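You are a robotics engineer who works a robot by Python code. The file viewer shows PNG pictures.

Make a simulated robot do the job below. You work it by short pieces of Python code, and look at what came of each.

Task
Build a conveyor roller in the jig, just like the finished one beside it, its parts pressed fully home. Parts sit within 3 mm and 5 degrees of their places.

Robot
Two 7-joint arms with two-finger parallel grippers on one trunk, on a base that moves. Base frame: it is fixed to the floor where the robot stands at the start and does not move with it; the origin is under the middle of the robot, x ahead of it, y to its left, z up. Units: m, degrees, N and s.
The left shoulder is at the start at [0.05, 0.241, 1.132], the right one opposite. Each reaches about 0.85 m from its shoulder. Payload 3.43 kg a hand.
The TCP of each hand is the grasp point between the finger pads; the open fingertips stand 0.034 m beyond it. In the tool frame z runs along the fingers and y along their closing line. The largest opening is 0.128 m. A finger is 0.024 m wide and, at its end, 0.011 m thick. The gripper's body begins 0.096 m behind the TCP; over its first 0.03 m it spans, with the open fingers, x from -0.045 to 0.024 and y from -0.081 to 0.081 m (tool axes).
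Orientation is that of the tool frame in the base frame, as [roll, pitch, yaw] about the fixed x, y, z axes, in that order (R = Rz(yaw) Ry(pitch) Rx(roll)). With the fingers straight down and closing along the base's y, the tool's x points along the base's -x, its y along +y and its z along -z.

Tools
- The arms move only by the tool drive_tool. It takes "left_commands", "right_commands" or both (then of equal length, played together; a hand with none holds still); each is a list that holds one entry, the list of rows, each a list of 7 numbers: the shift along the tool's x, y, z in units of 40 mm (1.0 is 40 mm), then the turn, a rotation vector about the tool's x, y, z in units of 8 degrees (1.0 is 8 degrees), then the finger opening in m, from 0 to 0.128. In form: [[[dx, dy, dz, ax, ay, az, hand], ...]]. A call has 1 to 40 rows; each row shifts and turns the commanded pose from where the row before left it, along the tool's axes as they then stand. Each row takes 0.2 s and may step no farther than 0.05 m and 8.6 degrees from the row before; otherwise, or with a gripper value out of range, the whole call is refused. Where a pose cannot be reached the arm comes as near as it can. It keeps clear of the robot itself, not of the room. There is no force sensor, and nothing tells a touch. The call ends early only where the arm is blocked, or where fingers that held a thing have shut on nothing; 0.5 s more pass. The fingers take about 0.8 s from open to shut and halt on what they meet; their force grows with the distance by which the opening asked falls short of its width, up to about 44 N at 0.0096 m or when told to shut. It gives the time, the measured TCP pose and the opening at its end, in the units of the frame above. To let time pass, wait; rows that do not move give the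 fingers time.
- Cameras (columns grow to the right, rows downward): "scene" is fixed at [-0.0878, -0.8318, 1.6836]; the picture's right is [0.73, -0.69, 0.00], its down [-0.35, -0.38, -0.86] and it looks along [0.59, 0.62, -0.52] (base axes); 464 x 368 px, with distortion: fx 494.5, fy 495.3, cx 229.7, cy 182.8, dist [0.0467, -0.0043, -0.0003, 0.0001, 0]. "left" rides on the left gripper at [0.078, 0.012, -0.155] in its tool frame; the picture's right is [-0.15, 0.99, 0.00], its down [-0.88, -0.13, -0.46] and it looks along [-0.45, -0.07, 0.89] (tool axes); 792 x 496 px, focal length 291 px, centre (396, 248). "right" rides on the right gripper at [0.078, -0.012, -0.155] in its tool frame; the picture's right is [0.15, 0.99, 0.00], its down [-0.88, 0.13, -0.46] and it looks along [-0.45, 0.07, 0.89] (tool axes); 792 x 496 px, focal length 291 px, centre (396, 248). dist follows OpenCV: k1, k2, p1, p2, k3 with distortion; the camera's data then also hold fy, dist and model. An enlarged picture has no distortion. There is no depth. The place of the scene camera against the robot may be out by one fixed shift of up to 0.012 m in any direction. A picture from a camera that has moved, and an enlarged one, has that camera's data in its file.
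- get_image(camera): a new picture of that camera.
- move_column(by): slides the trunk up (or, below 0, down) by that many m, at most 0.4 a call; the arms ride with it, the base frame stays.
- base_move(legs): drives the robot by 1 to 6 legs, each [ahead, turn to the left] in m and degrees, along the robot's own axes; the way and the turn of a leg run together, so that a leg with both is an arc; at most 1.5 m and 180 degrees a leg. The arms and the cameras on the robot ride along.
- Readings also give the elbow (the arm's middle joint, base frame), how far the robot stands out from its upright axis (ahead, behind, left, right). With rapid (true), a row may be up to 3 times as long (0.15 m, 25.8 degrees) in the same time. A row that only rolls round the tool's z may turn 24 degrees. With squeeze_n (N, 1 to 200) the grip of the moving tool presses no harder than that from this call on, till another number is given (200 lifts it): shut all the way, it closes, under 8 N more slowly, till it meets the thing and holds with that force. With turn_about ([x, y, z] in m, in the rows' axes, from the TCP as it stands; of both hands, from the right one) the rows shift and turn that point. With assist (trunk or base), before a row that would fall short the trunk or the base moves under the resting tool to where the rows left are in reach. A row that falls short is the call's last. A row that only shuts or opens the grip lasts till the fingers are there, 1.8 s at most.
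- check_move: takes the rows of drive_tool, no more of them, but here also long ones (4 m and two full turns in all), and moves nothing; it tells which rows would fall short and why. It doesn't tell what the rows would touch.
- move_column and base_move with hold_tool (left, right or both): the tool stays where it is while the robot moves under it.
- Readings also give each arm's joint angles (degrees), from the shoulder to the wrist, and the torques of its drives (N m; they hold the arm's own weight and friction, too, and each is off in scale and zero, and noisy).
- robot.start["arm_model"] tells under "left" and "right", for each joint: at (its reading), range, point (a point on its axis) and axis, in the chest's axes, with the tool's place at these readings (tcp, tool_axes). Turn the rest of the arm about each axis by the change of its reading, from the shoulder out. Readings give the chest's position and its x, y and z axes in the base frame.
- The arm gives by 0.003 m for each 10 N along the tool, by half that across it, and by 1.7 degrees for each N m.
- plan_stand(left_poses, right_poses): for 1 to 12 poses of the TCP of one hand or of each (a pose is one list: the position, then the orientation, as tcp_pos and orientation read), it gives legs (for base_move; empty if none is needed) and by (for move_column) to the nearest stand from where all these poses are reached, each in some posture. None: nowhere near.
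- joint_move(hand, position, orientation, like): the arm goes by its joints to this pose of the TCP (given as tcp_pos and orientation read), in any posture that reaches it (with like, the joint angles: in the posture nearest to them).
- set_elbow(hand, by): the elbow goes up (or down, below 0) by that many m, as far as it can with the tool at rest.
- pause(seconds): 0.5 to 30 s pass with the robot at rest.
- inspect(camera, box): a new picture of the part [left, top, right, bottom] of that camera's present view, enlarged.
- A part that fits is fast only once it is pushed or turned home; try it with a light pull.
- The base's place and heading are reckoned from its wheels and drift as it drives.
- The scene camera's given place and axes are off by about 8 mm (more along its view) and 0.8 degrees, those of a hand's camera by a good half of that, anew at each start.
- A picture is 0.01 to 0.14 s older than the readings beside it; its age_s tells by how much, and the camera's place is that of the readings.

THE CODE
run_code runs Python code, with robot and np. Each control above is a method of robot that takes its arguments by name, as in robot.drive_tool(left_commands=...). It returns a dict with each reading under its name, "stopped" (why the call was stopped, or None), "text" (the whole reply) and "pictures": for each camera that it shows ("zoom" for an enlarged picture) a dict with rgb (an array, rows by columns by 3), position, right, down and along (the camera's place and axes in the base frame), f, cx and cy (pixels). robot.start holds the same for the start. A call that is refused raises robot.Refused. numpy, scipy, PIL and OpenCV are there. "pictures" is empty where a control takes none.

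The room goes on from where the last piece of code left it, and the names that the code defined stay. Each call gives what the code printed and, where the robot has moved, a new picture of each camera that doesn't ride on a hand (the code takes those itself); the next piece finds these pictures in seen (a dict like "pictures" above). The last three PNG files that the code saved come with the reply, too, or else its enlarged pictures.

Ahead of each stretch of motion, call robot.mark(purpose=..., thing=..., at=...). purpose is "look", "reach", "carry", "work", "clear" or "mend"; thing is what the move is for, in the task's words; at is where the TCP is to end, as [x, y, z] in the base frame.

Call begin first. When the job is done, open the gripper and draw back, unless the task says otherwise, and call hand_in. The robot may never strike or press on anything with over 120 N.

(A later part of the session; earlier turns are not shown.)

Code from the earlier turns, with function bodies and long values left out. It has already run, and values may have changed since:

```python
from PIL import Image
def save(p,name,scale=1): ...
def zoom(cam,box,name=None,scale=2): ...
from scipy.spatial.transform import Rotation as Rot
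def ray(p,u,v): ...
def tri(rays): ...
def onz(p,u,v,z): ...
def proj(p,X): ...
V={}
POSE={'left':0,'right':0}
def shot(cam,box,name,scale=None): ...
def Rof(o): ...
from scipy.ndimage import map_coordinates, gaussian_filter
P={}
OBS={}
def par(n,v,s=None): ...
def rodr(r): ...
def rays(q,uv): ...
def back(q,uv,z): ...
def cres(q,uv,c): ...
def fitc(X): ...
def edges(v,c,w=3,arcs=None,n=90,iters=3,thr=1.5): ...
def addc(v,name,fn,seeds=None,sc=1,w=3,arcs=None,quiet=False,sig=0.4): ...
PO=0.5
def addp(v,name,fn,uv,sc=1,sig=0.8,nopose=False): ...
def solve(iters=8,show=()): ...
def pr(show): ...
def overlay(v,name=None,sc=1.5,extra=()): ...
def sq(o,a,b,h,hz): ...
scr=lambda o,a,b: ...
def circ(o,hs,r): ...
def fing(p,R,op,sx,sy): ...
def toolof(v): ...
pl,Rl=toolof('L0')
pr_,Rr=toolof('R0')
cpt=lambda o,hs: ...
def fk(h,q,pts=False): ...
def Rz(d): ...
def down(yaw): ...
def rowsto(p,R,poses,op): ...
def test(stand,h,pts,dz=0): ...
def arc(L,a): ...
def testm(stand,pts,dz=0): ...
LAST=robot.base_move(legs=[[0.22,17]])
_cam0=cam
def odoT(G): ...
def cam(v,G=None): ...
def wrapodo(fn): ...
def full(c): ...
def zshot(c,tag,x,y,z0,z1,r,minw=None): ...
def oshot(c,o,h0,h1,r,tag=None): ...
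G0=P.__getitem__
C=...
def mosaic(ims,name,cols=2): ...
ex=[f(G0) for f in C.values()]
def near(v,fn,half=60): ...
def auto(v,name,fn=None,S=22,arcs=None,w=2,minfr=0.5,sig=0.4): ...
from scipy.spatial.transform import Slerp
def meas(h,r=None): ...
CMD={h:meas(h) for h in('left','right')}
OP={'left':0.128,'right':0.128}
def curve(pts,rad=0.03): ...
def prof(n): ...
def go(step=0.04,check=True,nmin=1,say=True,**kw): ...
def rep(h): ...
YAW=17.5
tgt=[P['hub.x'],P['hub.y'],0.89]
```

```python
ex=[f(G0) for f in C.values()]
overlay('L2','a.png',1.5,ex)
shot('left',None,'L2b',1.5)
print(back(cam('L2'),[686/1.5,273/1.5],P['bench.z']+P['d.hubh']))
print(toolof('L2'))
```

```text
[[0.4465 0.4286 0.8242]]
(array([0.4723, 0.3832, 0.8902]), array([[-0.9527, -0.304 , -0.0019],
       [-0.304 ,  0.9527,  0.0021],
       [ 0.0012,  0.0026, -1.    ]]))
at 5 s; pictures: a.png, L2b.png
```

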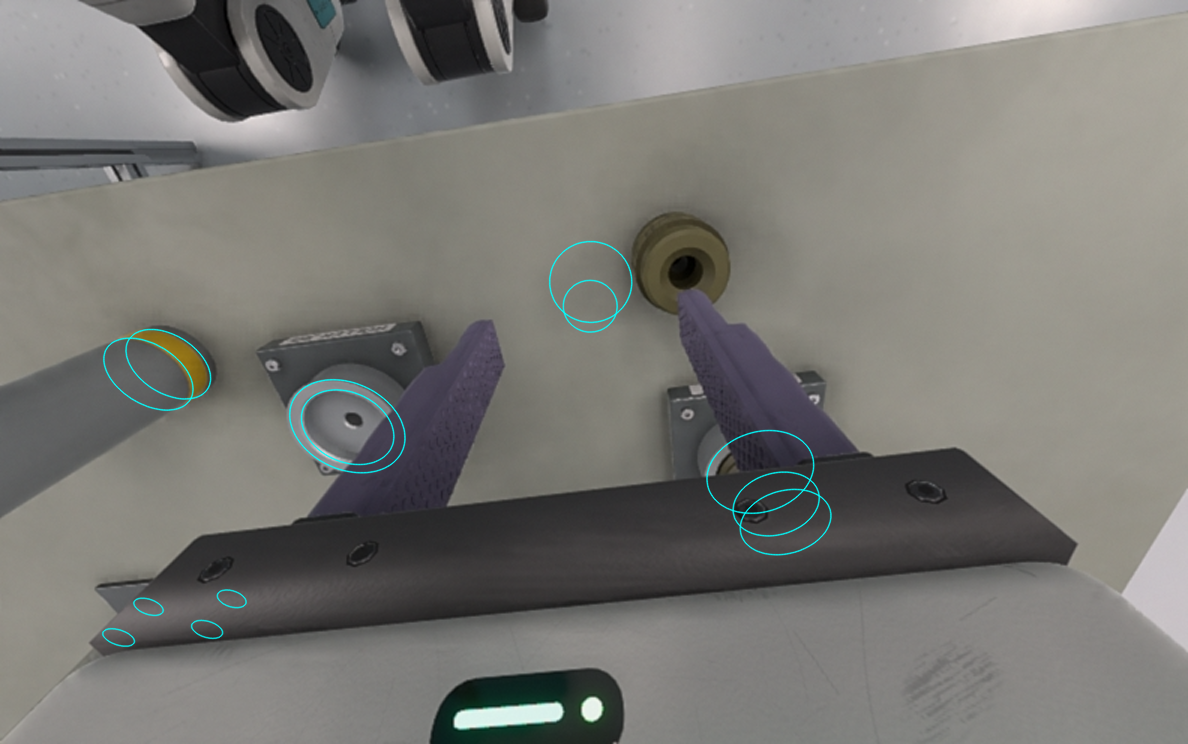

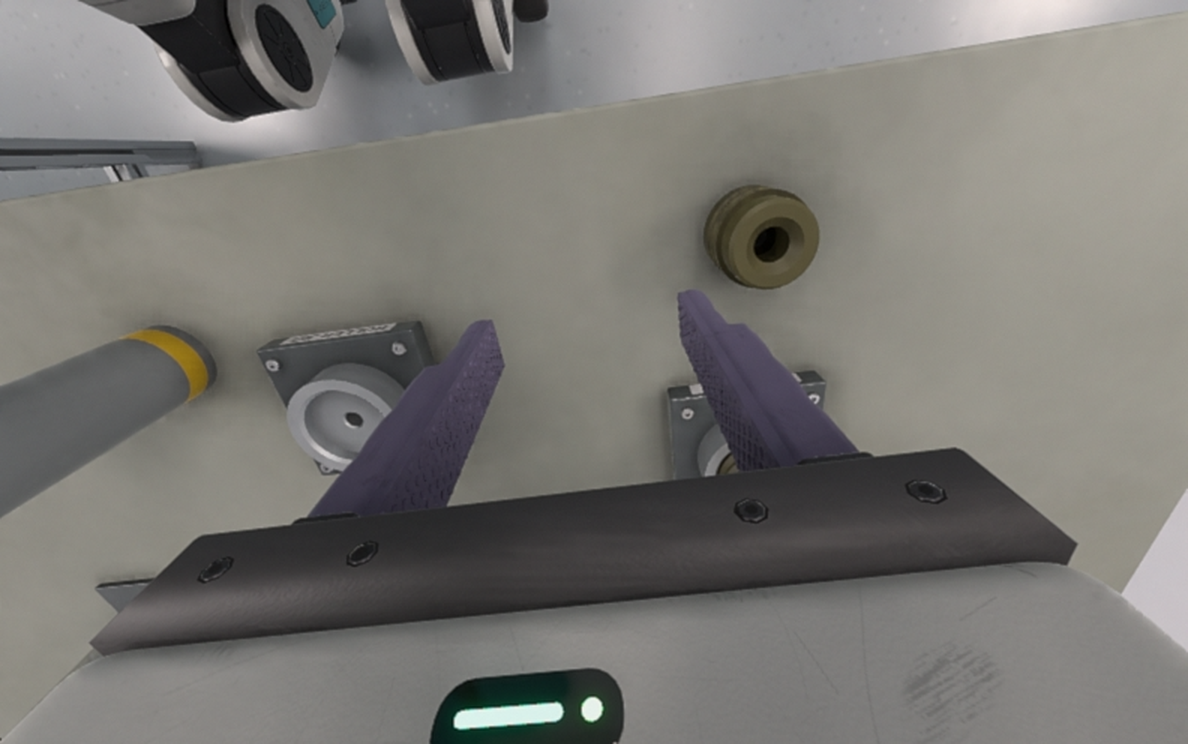

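```python
shot('left',None,'L2c',1.5)
print(np.abs(gaussian_filter(V['L2c']['rgb'].astype(float)-V['L2b']['rgb'],(2,2,0)))[100:220,440:600].max())
X=back(cam('L2'),[774/1.5,244/1.5],P['bench.z']+P['d.hubh'])[0];print(X)
par('hub2.x',X[0]);par('hub2.y',X[1])
C['fun']=circ('hub2',['d.hubh'],'d.hubfun');C['hubbot']=circ('hub2',[0],'d.R')
vs=[oshot('left','hub2',0,.045,.03),oshot('left','jig',0.02,.04,.045),oshot('left','tube',0,.03,.03),oshot('right','jig',0.02,.04,.045),oshot('right','cap',0,.02,.03),oshot('right','sh1',0,.23,.015)]
mosaic([overlay(v,sc=0.8,extra=[f(G0) for f in C.values()]) for v in vs],'a.png')
for v in ('L2','L2b','L2c'): print(V[v]['position'],V[v]['along'],V[v]['right'])
for v in ('R2','r2_jig'): print(V[v]['position'],V[v]['along'],V[v]['right'])
```

```text
4.4573580859642385
[0.4261 0.4673 0.8242]
[0.3944 0.3701 1.045 ] [ 0.4489  0.0755 -0.8904] [-0.1613  0.9869  0.0024]
[0.3945 0.3701 1.0451] [ 0.4491  0.0754 -0.8903] [-0.1612  0.9869  0.0023]
[0.3945 0.3701 1.0451] [ 0.4491  0.0754 -0.8903] [-0.1612  0.9869  0.0023]
[ 0.7576 -0.0008  1.2311] [ 0.4086  0.201  -0.8903] [-0.4386  0.8987  0.0016]
[ 0.7576 -0.0008  1.2311] [ 0.4086  0.201  -0.8903] [-0.4386  0.8987  0.0016]
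at 5 s; pictures: L2c.png, a.png
```

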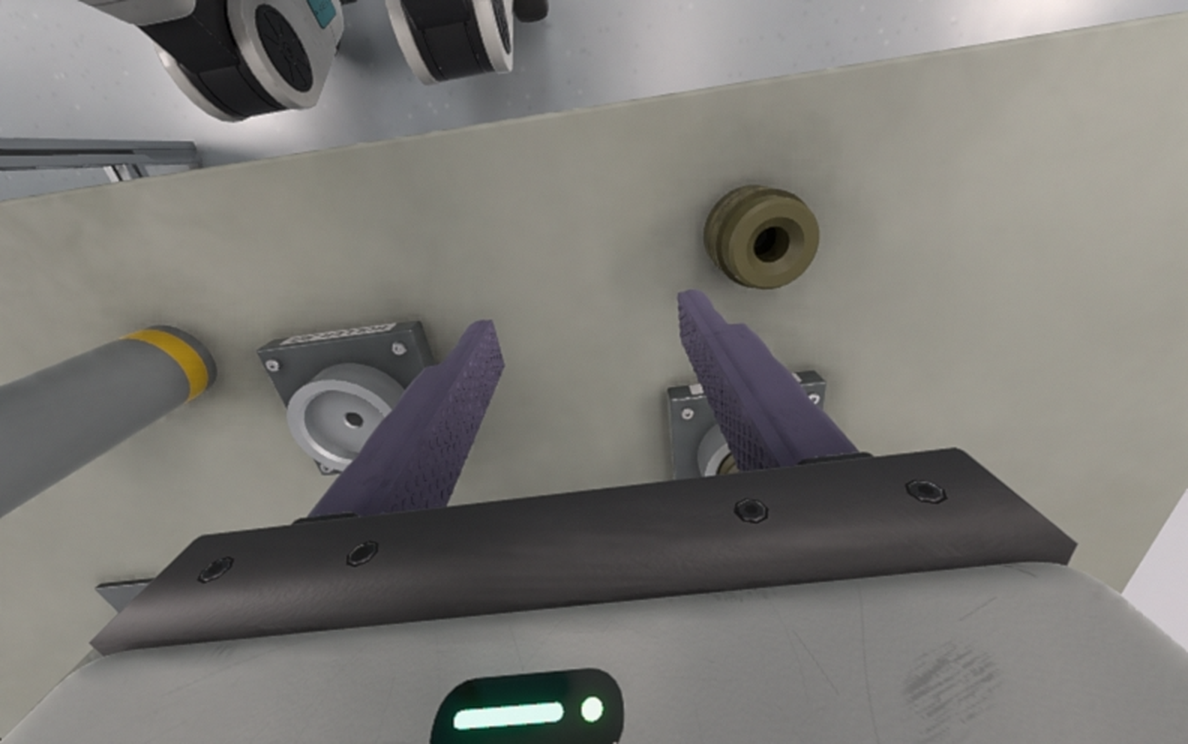

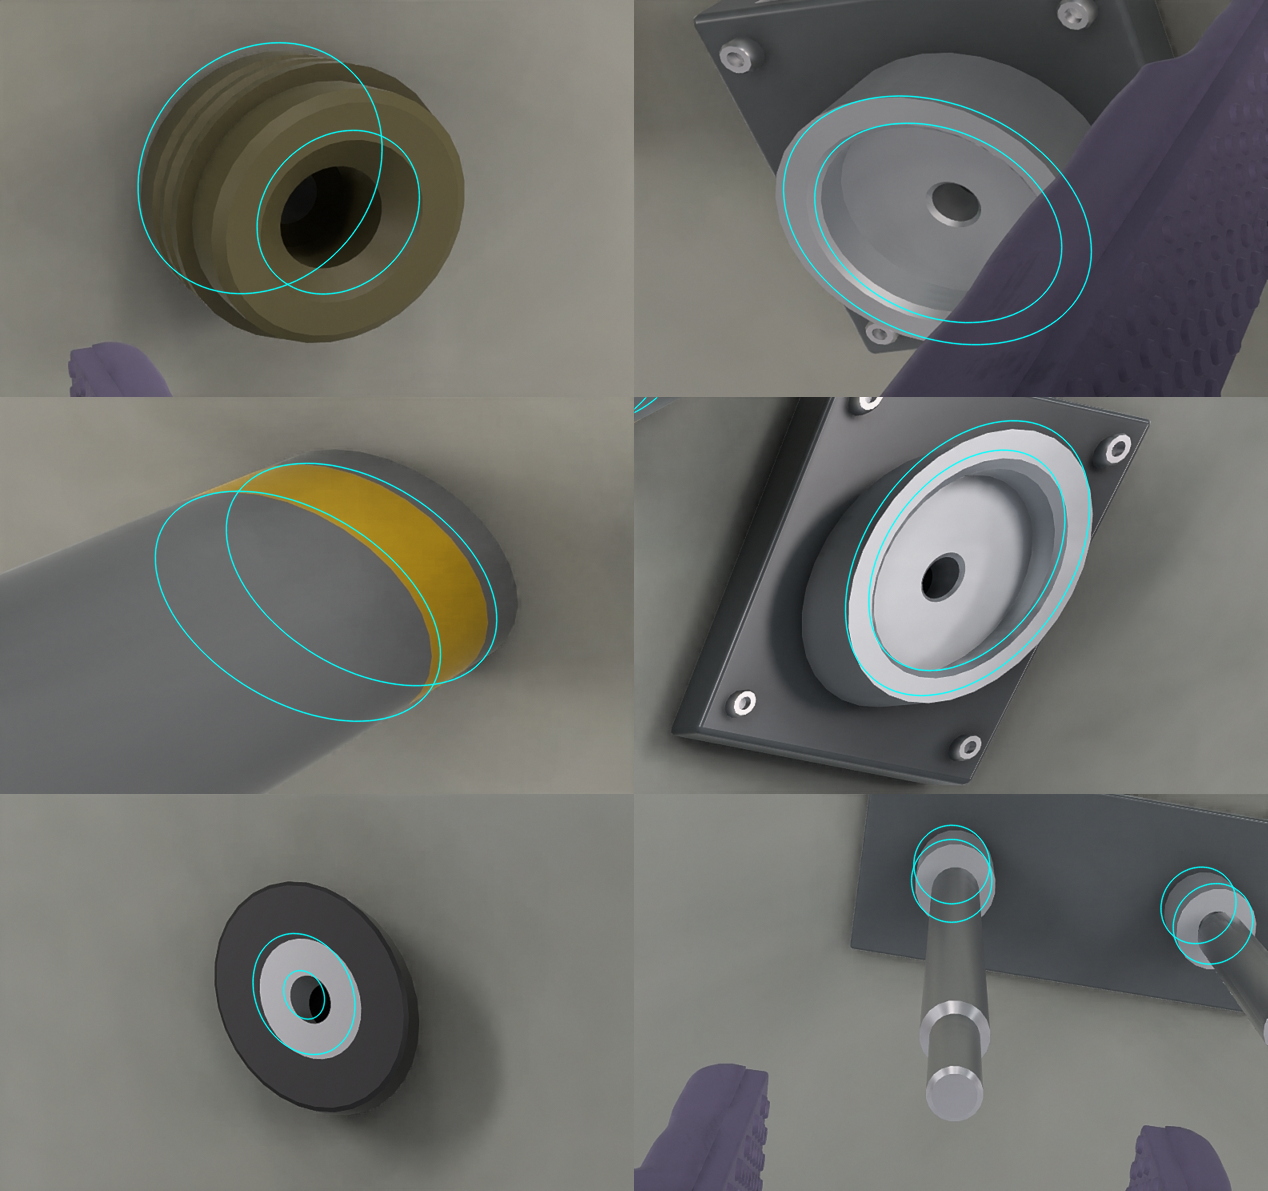

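```python
auto('l2_hub2','fun');auto('l2_hub2','hubbot',arcs=50);auto('l2_jig','jigR',S=14,arcs=[(135,330)]);auto('l2_tube','tband0',S=14,arcs=55);auto('l2_tube','tband1',S=14,arcs=55)
auto('r2_jig','jigR',S=14);auto('r2_jig','jigr',S=14);auto('r2_cap','cring');auto('r2_sh1','sockt1',S=10,arcs=120);auto('r2_sh1','sockt2',S=10,arcs=120)
par('sh1t.x',P['sh1.x']);par('sh1t.y',P['sh1.y']);par('d.jr',0.005,0.0001)
C['shtop']=circ('sh1t',['d.sh1',-0.001],'d.jr')
OBS[('x','lean')]=dict(kind='x',wt=1,uv=np.zeros((0,2)),res=lambda G:np.array([G('sh1t.x')-G('sh1.x'),G('sh1t.y')-G('sh1.y')])/0.002)
addp('s_shafttop','t1',cpt('sh1t',['d.sh1']),(608,90),2)
auto('r2_sh1','shtop',S=20)
solve(show=['odo','left.','right.','left@','right@','bench','jig','hub','tube','cap','sh','d.sh'])
```

```text
l2_hub2 fun shift (4, 12) d mm [1.41 1.13 0.01] inl 0.93
l2_hub2 hubbot shift (4, 10) d mm [1.4  1.11 0.05] inl 1.01
l2_jig jigR shift (-10, 2) d mm [ 0.72 -1.77  0.07] inl 0.99
l2_tube tband0 shift (-11, 2) d mm [ 0.51 -1.88 -0.01] inl 0.97
l2_tube tband1 shift (-12, 1) d mm [ 0.51 -1.82  0.01] inl 0.97
r2_jig jigR shift (4, 10) d mm [1.05 2.36 0.04] inl 1.00
r2_jig jigr shift (4, 10) d mm [1.04 2.36 0.04] inl 1.00
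r2_cap cring shift (8, 6) d mm [ 0.29  1.8  -0.02] inl 1.00
r2_sh1 sockt1 shift (5, 6) d mm [0.79 1.59 0.01] inl 0.98
r2_sh1 sockt2 shift (4, 7) d mm [0.91 1.74 0.01] inl 1.00
r2_sh1 shtop shift (5, 7) d mm [0.63 1.05 0.02] inl 1.00
chi2 154.4 obs 103
  big ('s_cap', 'bot') 16.6 [-1.0532 -0.8077]
odo.x=-3.20(0.50) odo.y=0.12(0.60) odo.yaw=0.03(0.07)
left.f=-0.66(0.98) left.r0=0.15(0.06) left.r1=-0.22(0.06) left.r2=0.23(0.06) left.t0=3.43(0.28) left.t1=3.48(0.54) left.t2=5.92(0.80)
right.f=0.76(0.75) right.r0=-0.34(0.07) right.r1=-0.13(0.06) right.r2=0.06(0.06) right.t0=1.42(0.29) right.t1=4.52(0.55) right.t2=-8.25(0.81)
left@0.r0=-0.06(0.06) left@0.r1=0.02(0.06) left@0.r2=0.06(0.07) left@0.t0=0.02(0.33) left@0.t1=0.26(0.36) left@0.t2=0.07(0.29) left@1.r0=0.01(0.06) left@1.r1=-0.03(0.06) left@1.r2=0.03(0.06) left@1.t0=0.44(0.30) left@1.t1=-0.61(0.30) left@1.t2=-0.24(0.25) left@2.r0=0.04(0.06) left@2.r1=0.01(0.07) left@2.r2=0.07(0.06) left@2.t0=-0.22(0.32) left@2.t1=0.65(0.30) left@2.t2=0.03(0.31)
right@0.r0=0.02(0.06) right@0.r1=-0.02(0.06) right@0.r2=-0.04(0.07) right@0.t0=-0.14(0.37) right@0.t1=-0.24(0.36) right@0.t2=0.16(0.38) right@1.r0=-0.00(0.06) right@1.r1=-0.05(0.06) right@1.r2=-0.01(0.06) right@1.t0=-0.06(0.31) right@1.t1=0.29(0.29) right@1.t2=0.14(0.26) right@2.r0=-0.12(0.06) right@2.r1=0.06(0.07) right@2.r2=0.10(0.06) right@2.t0=-0.12(0.35) right@2.t1=-0.33(0.34) right@2.t2=-0.07(0.27)
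bench.z=780.54(0.76)
jig.x=572.91(0.58) jig.y=249.74(0.33) jig.yaw=16.70(0.16)
hub.x=471.62(0.60) hub.y=383.52(0.38) hub2.x=427.02(0.64) hub2.y=468.98(0.47)
tube.x=565.14(0.59) tube.y=122.53(0.34)
cap.x=772.22(0.74) cap.y=-162.74(0.53)
sh1.x=826.21(0.68) sh1.y=34.01(0.45) sh1t.x=826.36(0.67) sh1t.y=33.95(0.43) sh2.x=803.05(0.65) sh2.y=110.58(0.43)
d.sh1=228.38(0.59) d.sh1a=191.51(0.85) d.sh2=178.73(0.50) d.sh2a=141.39(0.88) d.shR=6.63(0.54) d.shb=41.49(0.50)
at 5 s; pictures: none, as the robot has not moved
```

```python
b=P['bench.z']
hx,hy=P['hub2.x'],P['hub2.y']
robot.mark(purpose='reach',thing='drive hub',at=[hx,hy,b+0.0485])
go(left=dict(pts=[[hx,hy,0.885],[hx,hy,0.87]]),step=0.035)
```

```text
left t 6.0 tcp [0.4279 0.4706 0.8692] err mm [ 0.9  1.6 -0.8] rot [-0.16 -0.16 -0.  ] op 0.0817 
   q [100.2, 82.7, -106.2, 126.9, 87.5, -84.3, 44.1] tq [6.99, -1.97, 5.15, 0.1, 0.16, -0.02, -0.09] chest [0.211, 0.0343, 1.1306]
at 6 s; pictures: scene
```

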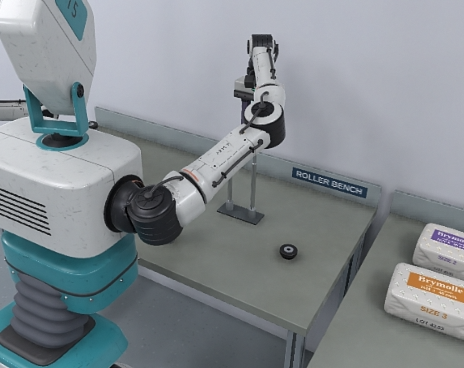

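```python
def now(h):
    p,R=toolof(full(h));print(h,'cam-derived tcp',p,'vs cmd mm',((p-CMD[h][0])*1000).round(1),'rot',np.degrees(Rot.from_matrix(R@CMD[h][1].T).as_rotvec()).round(2))
now('left')
v=zshot('left','hub2',hx,hy,b,b+0.045,0.05)
auto(v,'fun');auto(v,'hubbot',arcs=50)
overlay(full('left'),'a.png',1.2,[f(G0) for f in C.values()]);overlay(v,'b.png',1.5);
```

```text
left cam-derived tcp [0.4265 0.4712 0.8696] vs cmd mm [-0.5  2.2 -0.4] rot [-0.17  0.11 -0.06]
l3_hub2 fun shift (0, -4) d mm [-0.97 -0.09 -0.07] inl 0.92
l3_hub2 hubbot shift (0, -3) d mm [-0.91 -0.2  -0.1 ] inl 0.98
at 6 s; pictures: a.png, b.png
```

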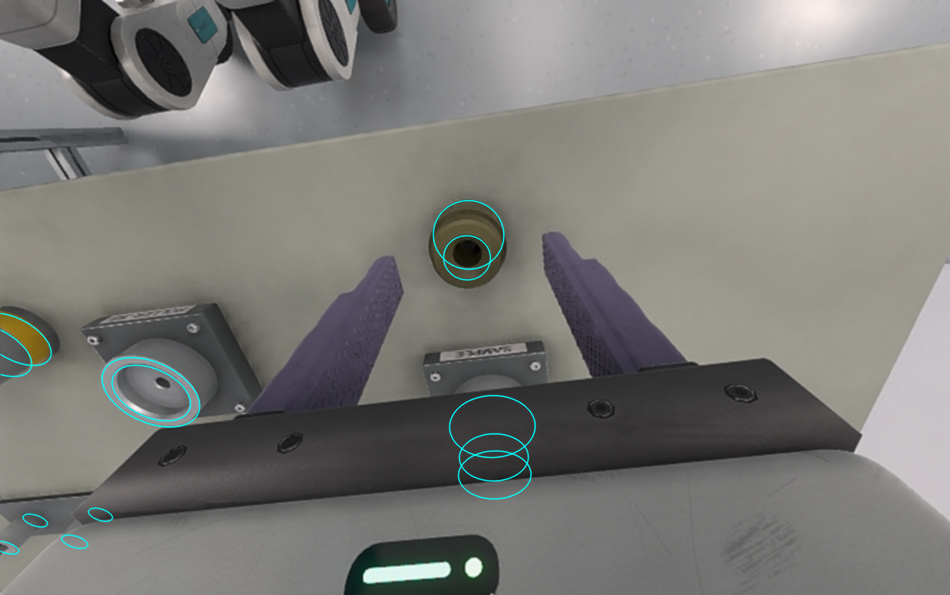

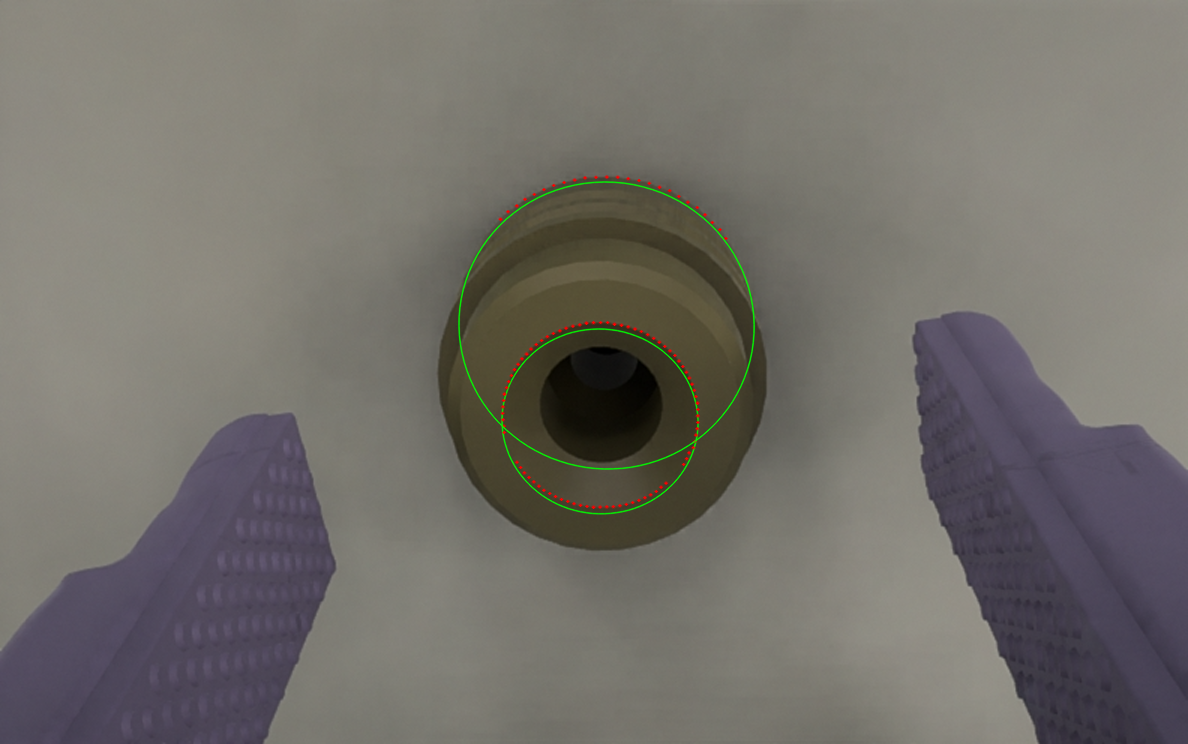

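```python
v=oshot('left','jig',0.02,.04,.045);auto(v,'jigR',S=14)
solve(show=['bench','jig','hub2'])
def truetool(h,v=None):
    v=v or full(h);p,R=toolof(v);k='%s@%d'%V[v]['pose'];c=V[v]['position']
    dR=rodr([P[f'{k}.r{i}'] for i in range(3)]);return c+np.array([P[f'{k}.t{i}'] for i in range(3)])+dR@(p-c),dR@R
p,R=truetool('left');print(p,p-CMD['left'][0])
b=P['bench.z'];e=p-CMD['left'][0]
tgt=np.array([P['hub2.x'],P['hub2.y'],b+0.0485])-0.8*e
go(left=dict(pts=[tgt],op=0.066),step=0.02)
now('left')
v=zshot('left','hub2',hx,hy,b,b+0.045,0.04);auto(v,'fun');auto(v,'hubbot',arcs=50)
def grip(h,op,**kw):
    r=robot.drive_tool(**{h+'_commands':[[[0,0,0,0,0,0,op]]]},**kw);globals()['LAST']=r;OP[h]=op
    for k in POSE: POSE[k]+=1
    if r['stopped']: print('STOPPED',r['stopped'])
    rep(h)
grip('left',0.0)
now('left')
v=zshot('left','held',hx,hy,b,b+0.045,0.04)
overlay(v,'b.png',1.5,[C['fun'](G0),C['hubbot'](G0)]);
```

```text
l3_jig jigR shift (-3, -9) d mm [-2.03 -0.09 -0.08] inl 0.98
chi2 163.3 obs 106
  big ('s_cap', 'bot') 17.5 [-1.085  -0.8331]
bench.z=780.30(0.74)
jig.x=572.80(0.57) jig.y=249.72(0.31) jig.yaw=16.71(0.16)
hub2.x=426.79(0.60) hub2.y=469.17(0.38)
[0.4269 0.4714 0.8701] [-0.0001  0.0024  0.0001]
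left t 7.0 tcp [0.4252 0.4685 0.8273] err mm [-1.7  1.3 -1.4] rot [-0.19 -0.06  0.  ] op 0.0661 
   q [94.5, 81.2, -109.0, 125.9, 82.1, -77.9, 45.4] tq [7.21, -1.17, 4.57, 0.73, -0.01, -0.01, 0.02] chest [0.2111, 0.0344, 1.1306]
left cam-derived tcp [0.4261 0.469  0.8286] vs cmd mm [-0.8  1.8 -0.1] rot [-0.01  0.    0.08]
l4_hub2 fun shift (1, -2) d mm [-0.44  0.19 -0.03] inl 0.91
l4_hub2 hubbot shift (2, -1) d mm [-0.28  0.29 -0.03] inl 1.01
left t 8.2 tcp [0.4253 0.4685 0.8275] err mm [-1.6  1.3 -1.2] rot [-0.16 -0.16 -0.  ] op 0.049 
   q [94.5, 81.2, -109.0, 125.9, 82.0, -77.9, 45.4] tq [6.89, -1.52, 4.73, 0.79, 0.07, -0.1, -0.01] chest [0.211, 0.0343, 1.1306]
left cam-derived tcp [0.4262 0.469  0.8288] vs cmd mm [-0.7  1.8  0. ] rot [ 0.01 -0.04  0.11]
at 8 s; pictures: scene, b.png
```

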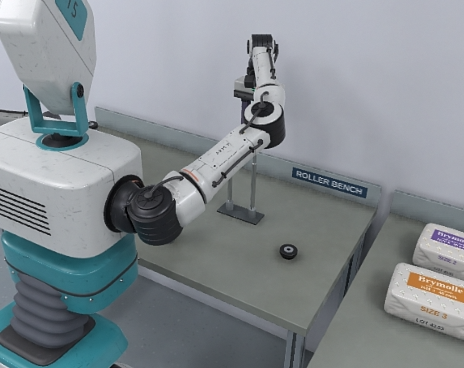

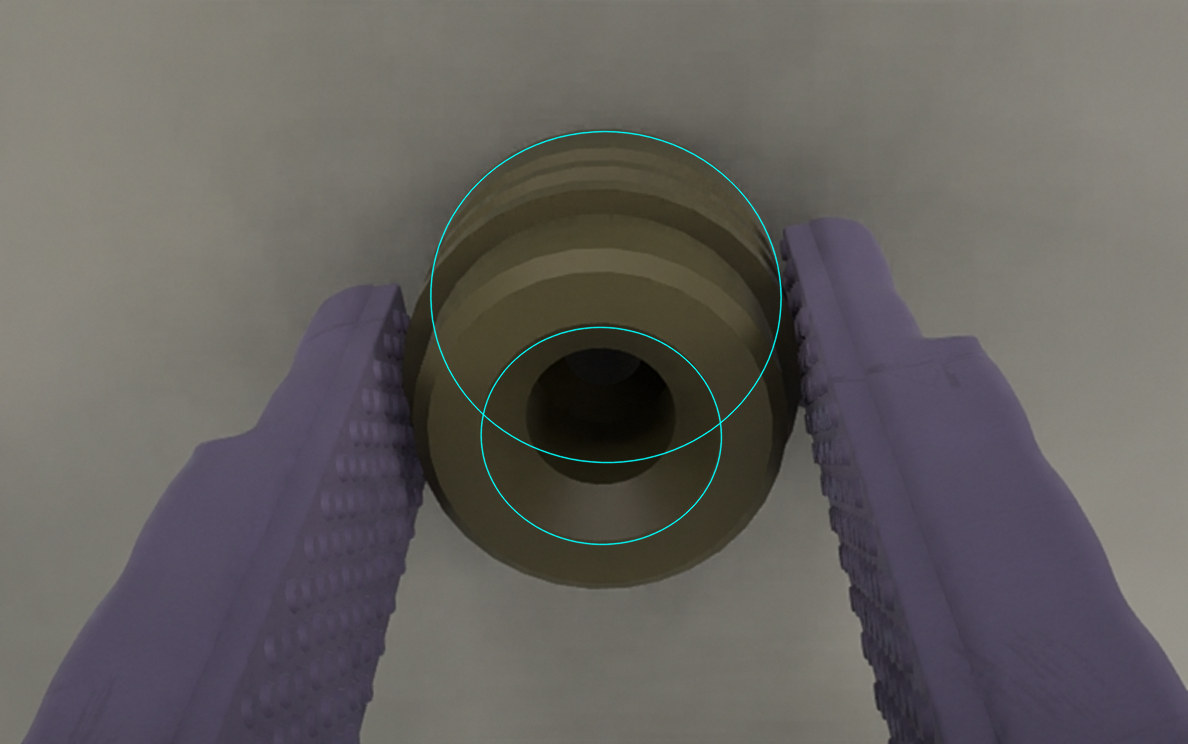

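```python
jx,jy=P['jig.x'],P['jig.y']
robot.mark(purpose='carry',thing='drive hub into the jig',at=[jx,jy,0.8585])
c=CMD['left'][0]
go(left=dict(pts=[c+[0,0,0.06],[0.475,0.34,0.905],[jx,jy-0.001,0.905],[jx,jy-0.001,0.877]],rad=[0.04,0.06,0.022]),step=0.035)
```

```text
left t 11.2 tcp [0.5729 0.2491 0.8782] err mm [0.1 0.4 1.2] rot [-0.16 -0.16 -0.  ] op 0.049 
   q [98.6, 29.9, -103.4, 108.5, 94.4, -78.9, 77.3] tq [13.6, -0.08, 5.41, -0.37, 0.0, 0.02, -0.02] chest [0.211, 0.0344, 1.1307]
at 11 s; pictures: scene
```

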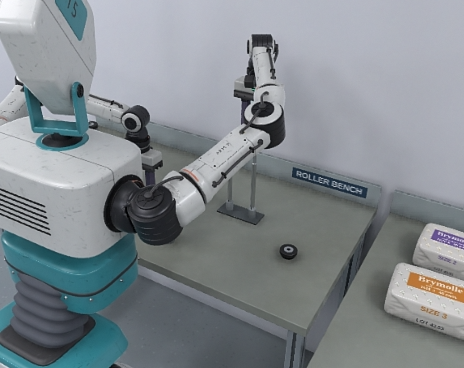

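```python
now('left')
def ttool(v,G):
    p,R=toolof(v);k='%s@%d'%V[v]['pose'];c=V[v]['position']
    dR=rodr([G(f'{k}.r{i}') for i in range(3)]);return c+np.array([G(f'{k}.t{i}') for i in range(3)])+dR@(p-c),dR@R
def held(v,o,dz,r):
    # circle dz above the held part's bottom; part bottom at tool (o.x,o.y,o.z)
    p0,R0_=toolof(v);k='%s@%d'%V[v]['pose'];c=V[v]['position']
    def fn(G):
        dR=rodr([G(f'{k}.r{i}') for i in range(3)]);p=c+np.array([G(f'{k}.t{i}') for i in range(3)])+dR@(p0-c)
        h=sum(G(d) if isinstance(d,str) else d for d in dz)
        X=p+dR@R0_@np.array([G(o+'.x')+G(o+'.sx')*h,G(o+'.y')+G(o+'.sy')*h,G(o+'.z')-h]);return (X[0],X[1],X[2],G(r))
    return fn
def newheld(o,z):
    par(o+'.x',0,0.002);par(o+'.y',0,0.0005);par(o+'.z',z,0.001);par(o+'.sx',0,0.005);par(o+'.sy',0,0.003)
newheld('hh',0.0485)
auto('l5_held','fun');auto('l5_held','hfun',held('l5_held','hh',['d.hubh'],'d.hubfun'))
v=zshot('left','jig',jx,jy,b+0.02,b+0.09,0.055)
auto(v,'hfun',held(v,'hh',['d.hubh'],'d.hubfun'),S=10);auto(v,'hbot',held(v,'hh',[0],'d.R'),S=6,arcs=50)
auto(v,'jigR',S=10,arcs=85)
solve(show=['bench','jig','hh','left.'])
X=np.array(held(v,'hh',[0],'d.R')(G0)[:3]);print('hub bottom - jig floor mm',(X-[P['jig.x'],P['jig.y'],P['bench.z']+P['d.jigfloor']])*1000)
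print(truetool('left')[0]-CMD['left'][0])
overlay(v,'b.png',1.5);
v2=zshot('right','jig',jx,jy,b+0.02,b+0.09,0.04);overlay(v2,'c.png',1.2,[C['jigR'](G0),held(v,'hh',[0],'d.R')(G0)]);
```

```text
left cam-derived tcp [0.5738 0.2487 0.8779] vs cmd mm [1.  0.  0.9] rot [-0.15  0.06  0.11]
l5_held fun shift (-1, -3) d mm [-0.48 -0.21 -0.01] inl 0.94
l5_held hfun shift (0, 1) d mm [ 0.18 -0.03 -0.01] inl 0.94
l6_jig hfun shift (0, 1) d mm [ 0.19 -0.02 -0.03] inl 0.97
l6_jig hbot shift (0, 1) d mm [0.58 0.09 0.26] inl 0.97
l6_jig jigR shift (1, -3) d mm [-0.71  0.14  0.04] inl 0.95
chi2 176.1 obs 113
  big ('s_cap', 'bot') 17.7 [-1.0928 -0.8396]
bench.z=780.23(0.60)
jig.x=572.62(0.54) jig.y=249.73(0.27) jig.yaw=16.71(0.16)
hh.sx=1.35(2.05) hh.sy=-0.46(1.86) hh.x=-0.29(0.52) hh.y=-0.06(0.14) hh.z=48.61(0.61)
left.f=-0.31(0.92) left.r0=0.15(0.05) left.r1=-0.19(0.05) left.r2=0.19(0.05) left.t0=3.36(0.23) left.t1=3.55(0.51) left.t2=5.47(0.65)
hub bottom - jig floor mm [ 1.9785 -1.1887 19.6477]
[ 0.0015 -0.0001  0.0009]
at 11 s; pictures: b.png, c.png
```

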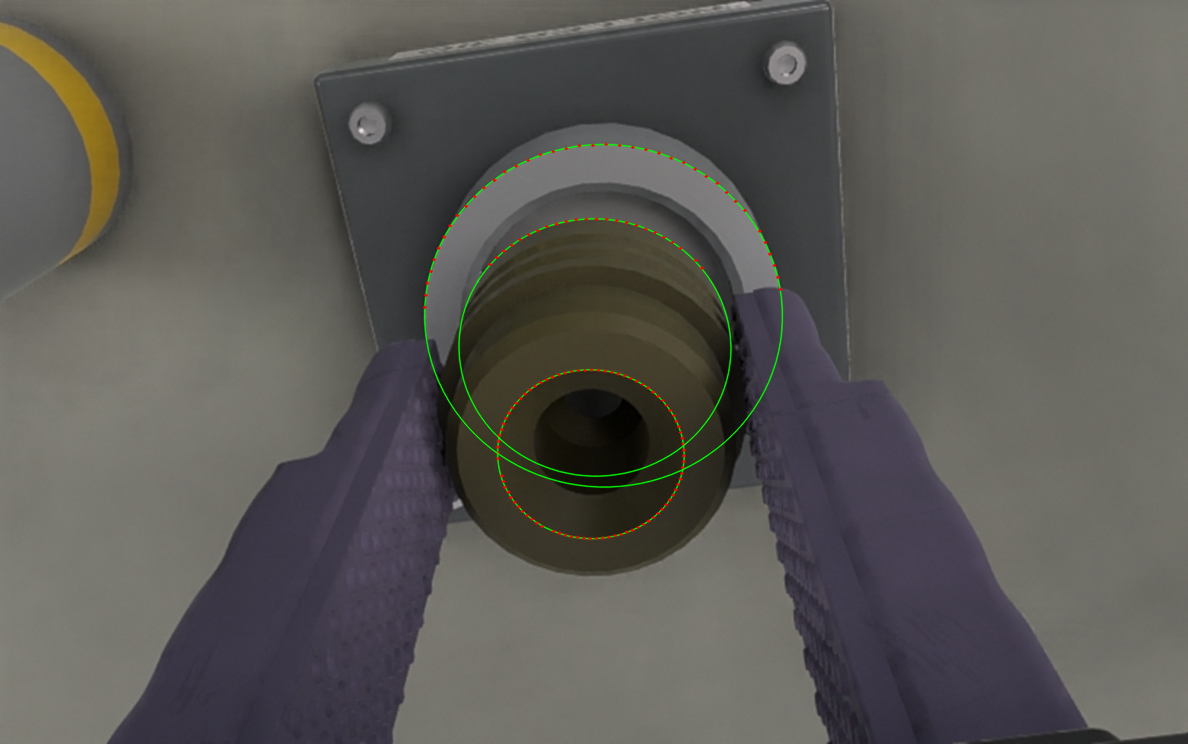

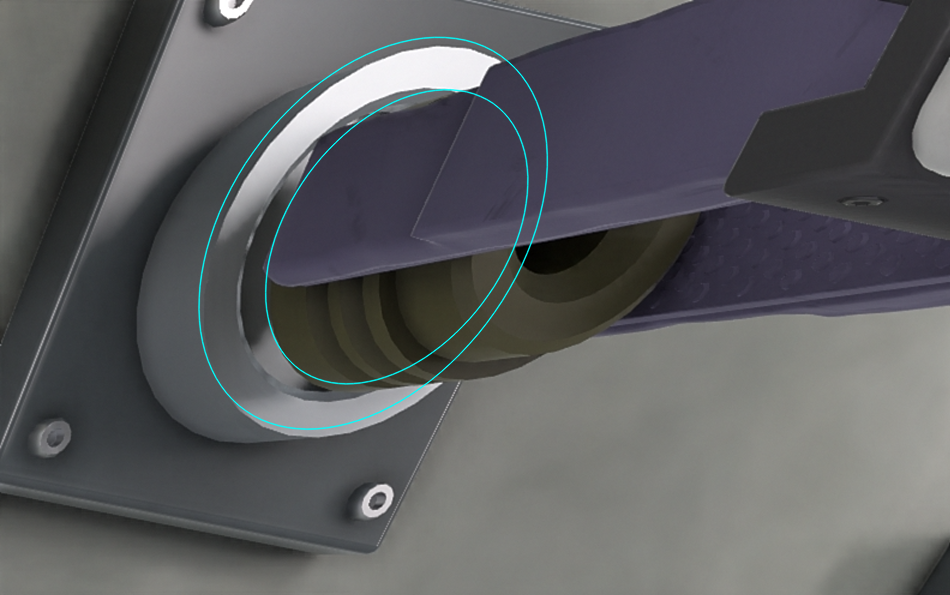

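```python
c=CMD['left'][0]+[-0.002,0.0012,0]
go(left=dict(pts=[c+[0,0,-0.006],c+[0,0,-0.0196-0.004]],rad=0.003),step=0.005)
now('left')
v=zshot('left','jig',jx,jy,b+0.02,b+0.08,0.055)
auto(v,'hfun',held(v,'hh',['d.hubh'],'d.hubfun'),S=10);del OBS[(v,'hfun')]
auto(v,'jigR',S=10,arcs=75)
par('d.hubseat',0.0297)
C['jfun']=circ('jig',['d.hubseat','d.hubh'],'d.hubfun')
auto(v,'jfun',S=10)
solve(show=['bench','jig','d.hubseat'])
print(truetool('left')[0]-CMD['left'][0])
overlay(v,'b.png',1.5);
v2=zshot('right','jig',jx,jy,b+0.02,b+0.09,0.04);overlay(v2,'c.png',1.2);
```

```text
left t 12.9 tcp [0.5724 0.2491 0.8577] err mm [ 1.6 -0.8  4.3] rot [-0.13  0.07  0.1 ] op 0.049 
   q [96.5, 30.1, -104.5, 108.5, 91.9, -77.5, 77.5] tq [7.78, -1.73, 2.38, -0.72, -0.43, 0.61, -0.07] chest [0.2101, 0.0341, 1.1309]
left cam-derived tcp [0.5721 0.2505 0.8581] vs cmd mm [1.3 0.6 4.7] rot [-0.09 -0.04  0.1 ]
l7_jig hfun shift (0, 0) d mm [-0.    0.01 -0.01] inl 0.99
l7_jig jigR shift (0, -1) d mm [-0.17 -0.09 -0.05] inl 0.88
l7_jig jfun shift (3, -1) d mm [-0.44  0.74 -0.04] inl 0.99
chi2 246.4 obs 115
  big ('s_cap', 'bot') 17.4 [-1.0805 -0.8298]
  big ('l7_jig', 'jigR') 47.4 [1.3975 1.591 ]
  big ('l7_jig', 'jfun') 21.1 [0.146  0.0755]
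bench.z=780.34(0.60)
jig.x=572.58(0.53) jig.y=249.84(0.26) jig.yaw=16.73(0.16)
d.hubseat=29.12(0.34)
[0.0015 0.0002 0.0046]
at 13 s; pictures: scene, b.png, c.png
```

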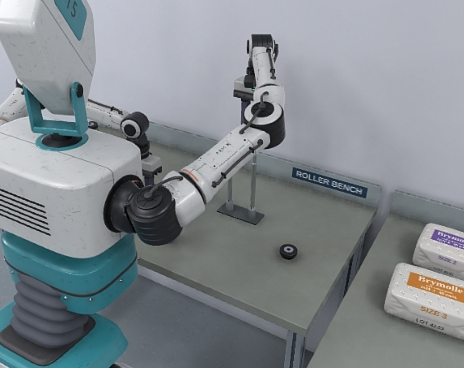

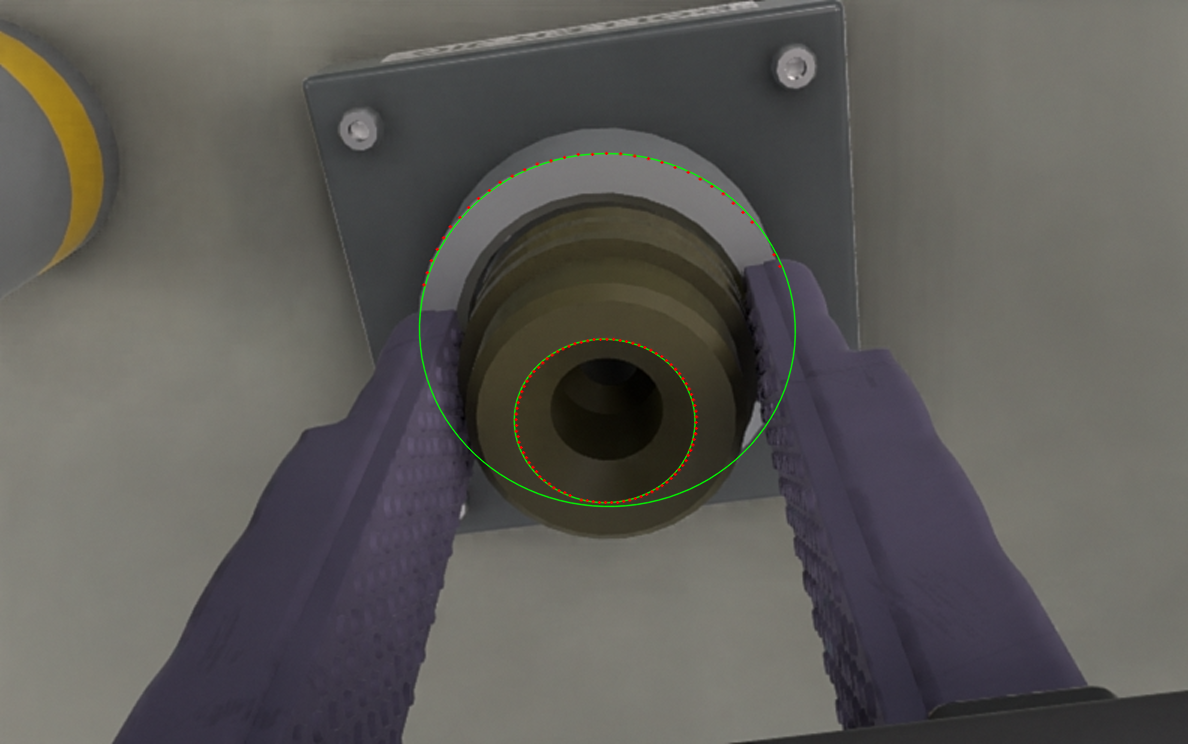

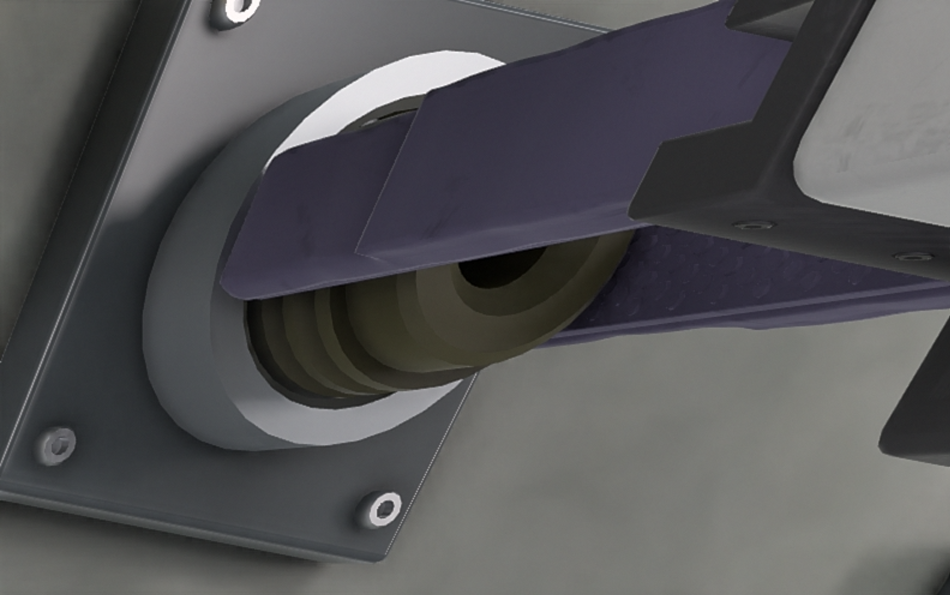

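```python
del OBS[('l7_jig','jigR')];del OBS[('l7_jig','jfun')]
park=[0.46,0.47,1.05]
robot.mark(purpose='clear',thing='drive hub',at=park)
c=CMD['left'][0]
go(left=dict(pts=[c+[0,0,0.004]],op=0.075),nmin=2,say=False)
rep('left')
go(left=dict(pts=[c+[0,0,0.09],[0.49,0.37,1.02],park],rad=[0.045,0.06]),step=0.04)
```

```text
left t 14.0 tcp [0.5706 0.249  0.8569] err mm [-0.2 -0.9 -0.5] rot [0.  0.  0.1] op 0.075 
   q [96.6, 29.9, -105.2, 108.7, 91.8, -76.8, 77.9] tq [13.2, -0.54, 5.64, 0.05, 0.08, -0.11, 0.03] chest [0.2121, 0.0329, 1.1336]
left t 16.8 tcp [0.4613 0.4702 1.0463] err mm [ 1.3  0.2 -3.7] rot [-0.1  -0.03  0.1 ] op 0.075 
   q [117.2, 71.4, -92.1, 113.4, 108.1, -108.0, 44.7] tq [8.6, -4.65, 4.58, -1.4, -0.02, -0.12, -0.1] chest [0.2119, 0.0337, 1.1311]
at 17 s; pictures: scene
```

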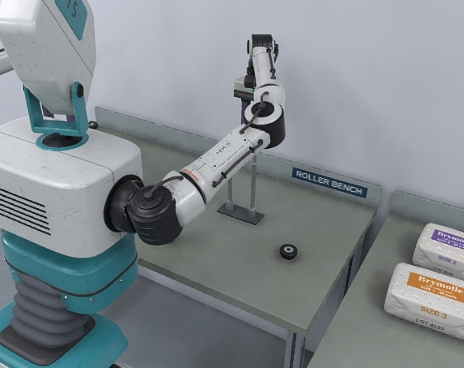

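```python
del C['fun'],C['hubbot']
par('jh.x',P['jig.x']);par('jh.y',P['jig.y'])
C['jfun']=circ('jh',['d.hubseat','d.hubh'],'d.hubfun')
vl=oshot('left','jig',0.02,.08,.045);vr=oshot('right','jig',0.02,.08,.04)
for v in (vl,vr): auto(v,'jfun',S=14);auto(v,'jigR',S=14,arcs=100)
v3=oshot('left','tube',0.14,.16,.03);auto(v3,'tubeR',S=14)
v4=oshot('right','sh1',0,.23,.015);auto(v4,'sockt1',S=10,arcs=120);auto(v4,'shtop',S=14)
solve(show=['bench','jig','jh','sh1','tube','d.hubseat'])
mosaic([overlay(v,sc=0.8) for v in (vl,vr,v3,v4)],'a.png');overlay(full('left'),'b.png',1.2)
now('right');print(truetool('right')[0]-CMD['right'][0])
poses=[(np.array(p),down(YAW)) for p in [(.826,.034,.95),(.826,.034,1.05),(.573,.25,1.05),(.573,.25,.96),(.573,.25,1.08),(.565,.122,1.05),(.565,.122,.9),(.565,.122,1.16),(.573,.25,1.16),(.573,.25,.95)]]
print(robot.check_move(right_commands=[rowsto(*CMD['right'],poses,0.055)])['text'])
```

```text
l9_jig jfun shift (0, -3) d mm [-0.77  0.03 -0.  ] inl 0.97
l9_jig jigR shift (-2, -4) d mm [-1.06 -0.22 -0.09] inl 0.99
r9_jig jfun shift (10, -5) d mm [-1.6   1.29  0.02] inl 1.00
r9_jig jigR shift (2, -4) d mm [-0.95 -0.14 -0.04] inl 1.00
l9_tube tubeR shift (-1, -7) d mm [-1.36  0.39 -0.11] inl 0.87
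r9_sh1 sockt1 shift (3, -4) d mm [-1.23  0.16 -0.01] inl 1.00
r9_sh1 shtop shift (4, -7) d mm [-1.14  0.03 -0.01] inl 1.00
chi2 188.1 obs 120
  big ('s_cap', 'bot') 17.1 [-1.0669 -0.8182]
bench.z=780.40(0.60)
jig.x=572.42(0.53) jig.y=249.71(0.26) jig.yaw=16.70(0.16)
jh.x=572.20(0.53) jh.y=250.53(0.26)
sh1.x=825.80(0.60) sh1.y=33.93(0.38) sh1t.x=825.91(0.60) sh1t.y=33.86(0.36)
tube.x=564.66(0.54) tube.y=122.47(0.28)
d.hubseat=30.03(0.12)
right cam-derived tcp [0.8271 0.0338 1.0753] vs cmd mm [0.8 0.1 0.3] rot [-0.04  0.25  0.22]
[ 0.0014 -0.0001  0.0008]
every row is in reach
at 17 s; pictures: scene, a.png, b.png
```

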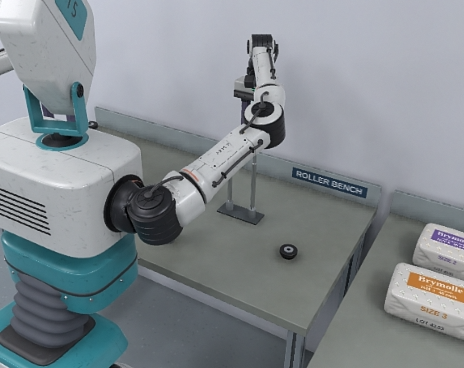

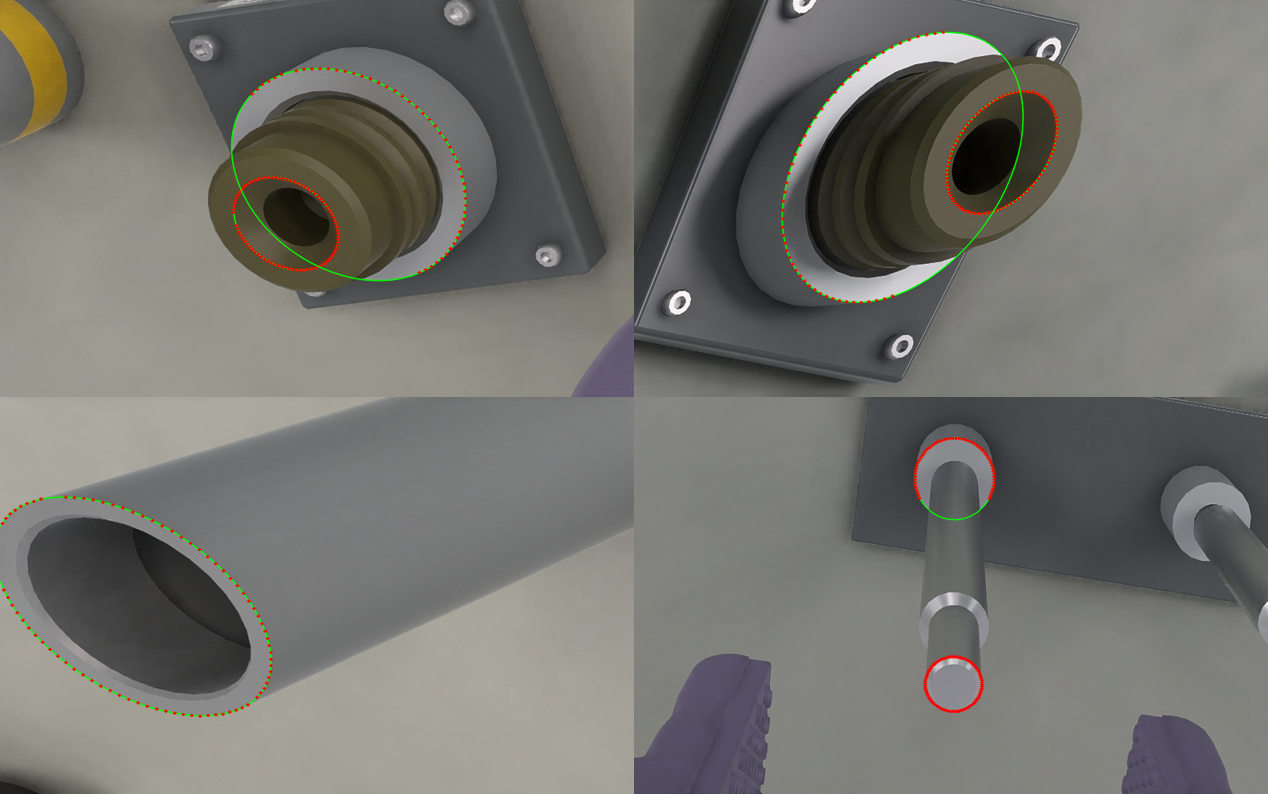

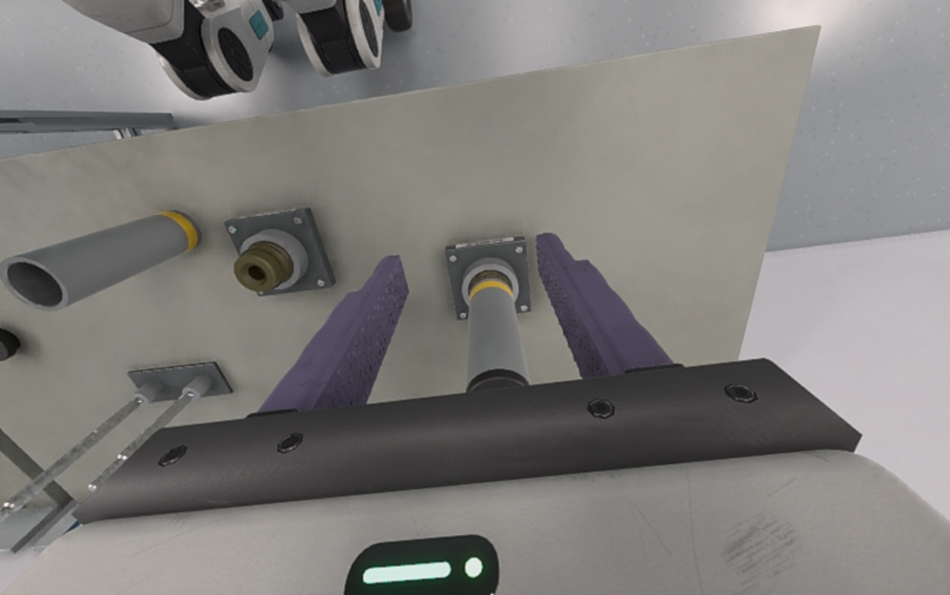

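```python
def sync(h): CMD[h]=truetool(h)
sync('left');sync('right')
tgt=np.array([P['sh1.x'],P['sh1.y'],0.952])
robot.mark(purpose='reach',thing='long shaft',at=list(tgt))
go(right=dict(pts=[tgt+[0,0,0.09],tgt],R=down(YAW),op=0.04),step=0.03)
now('right')
v=oshot('right','sh1',0,.23,.015)
auto(v,'sockt1',S=14,arcs=120);auto(v,'sockt2',S=14,arcs=120)
overlay(v,'b.png',1.5,[C['shtop'](G0)]);overlay(full('right'),'a.png',1.2);
```

```text
right t 19.2 tcp [0.8238 0.0337 0.9507] err mm [-2.  -0.2 -1.3] rot [-0.06  0.19 -0.3 ] op 0.0411 
   q [97.8, 25.1, -93.5, 63.5, 96.5, -93.1, 38.7] tq [17.24, 0.25, 5.72, -0.48, -0.09, 0.02, 0.03] chest [0.2123, 0.0335, 1.1307]
right cam-derived tcp [0.8239 0.0356 0.9523] vs cmd mm [-1.9  1.6  0.3] rot [ 0.02  0.14 -0.26]
r10_sh1 sockt1 shift (2, 0) d mm [-0.16  0.88  0.06] inl 0.97
r10_sh1 sockt2 shift (3, 1) d mm [-0.16  1.15  0.06] inl 0.98
at 19 s; pictures: scene, b.png, a.png
```

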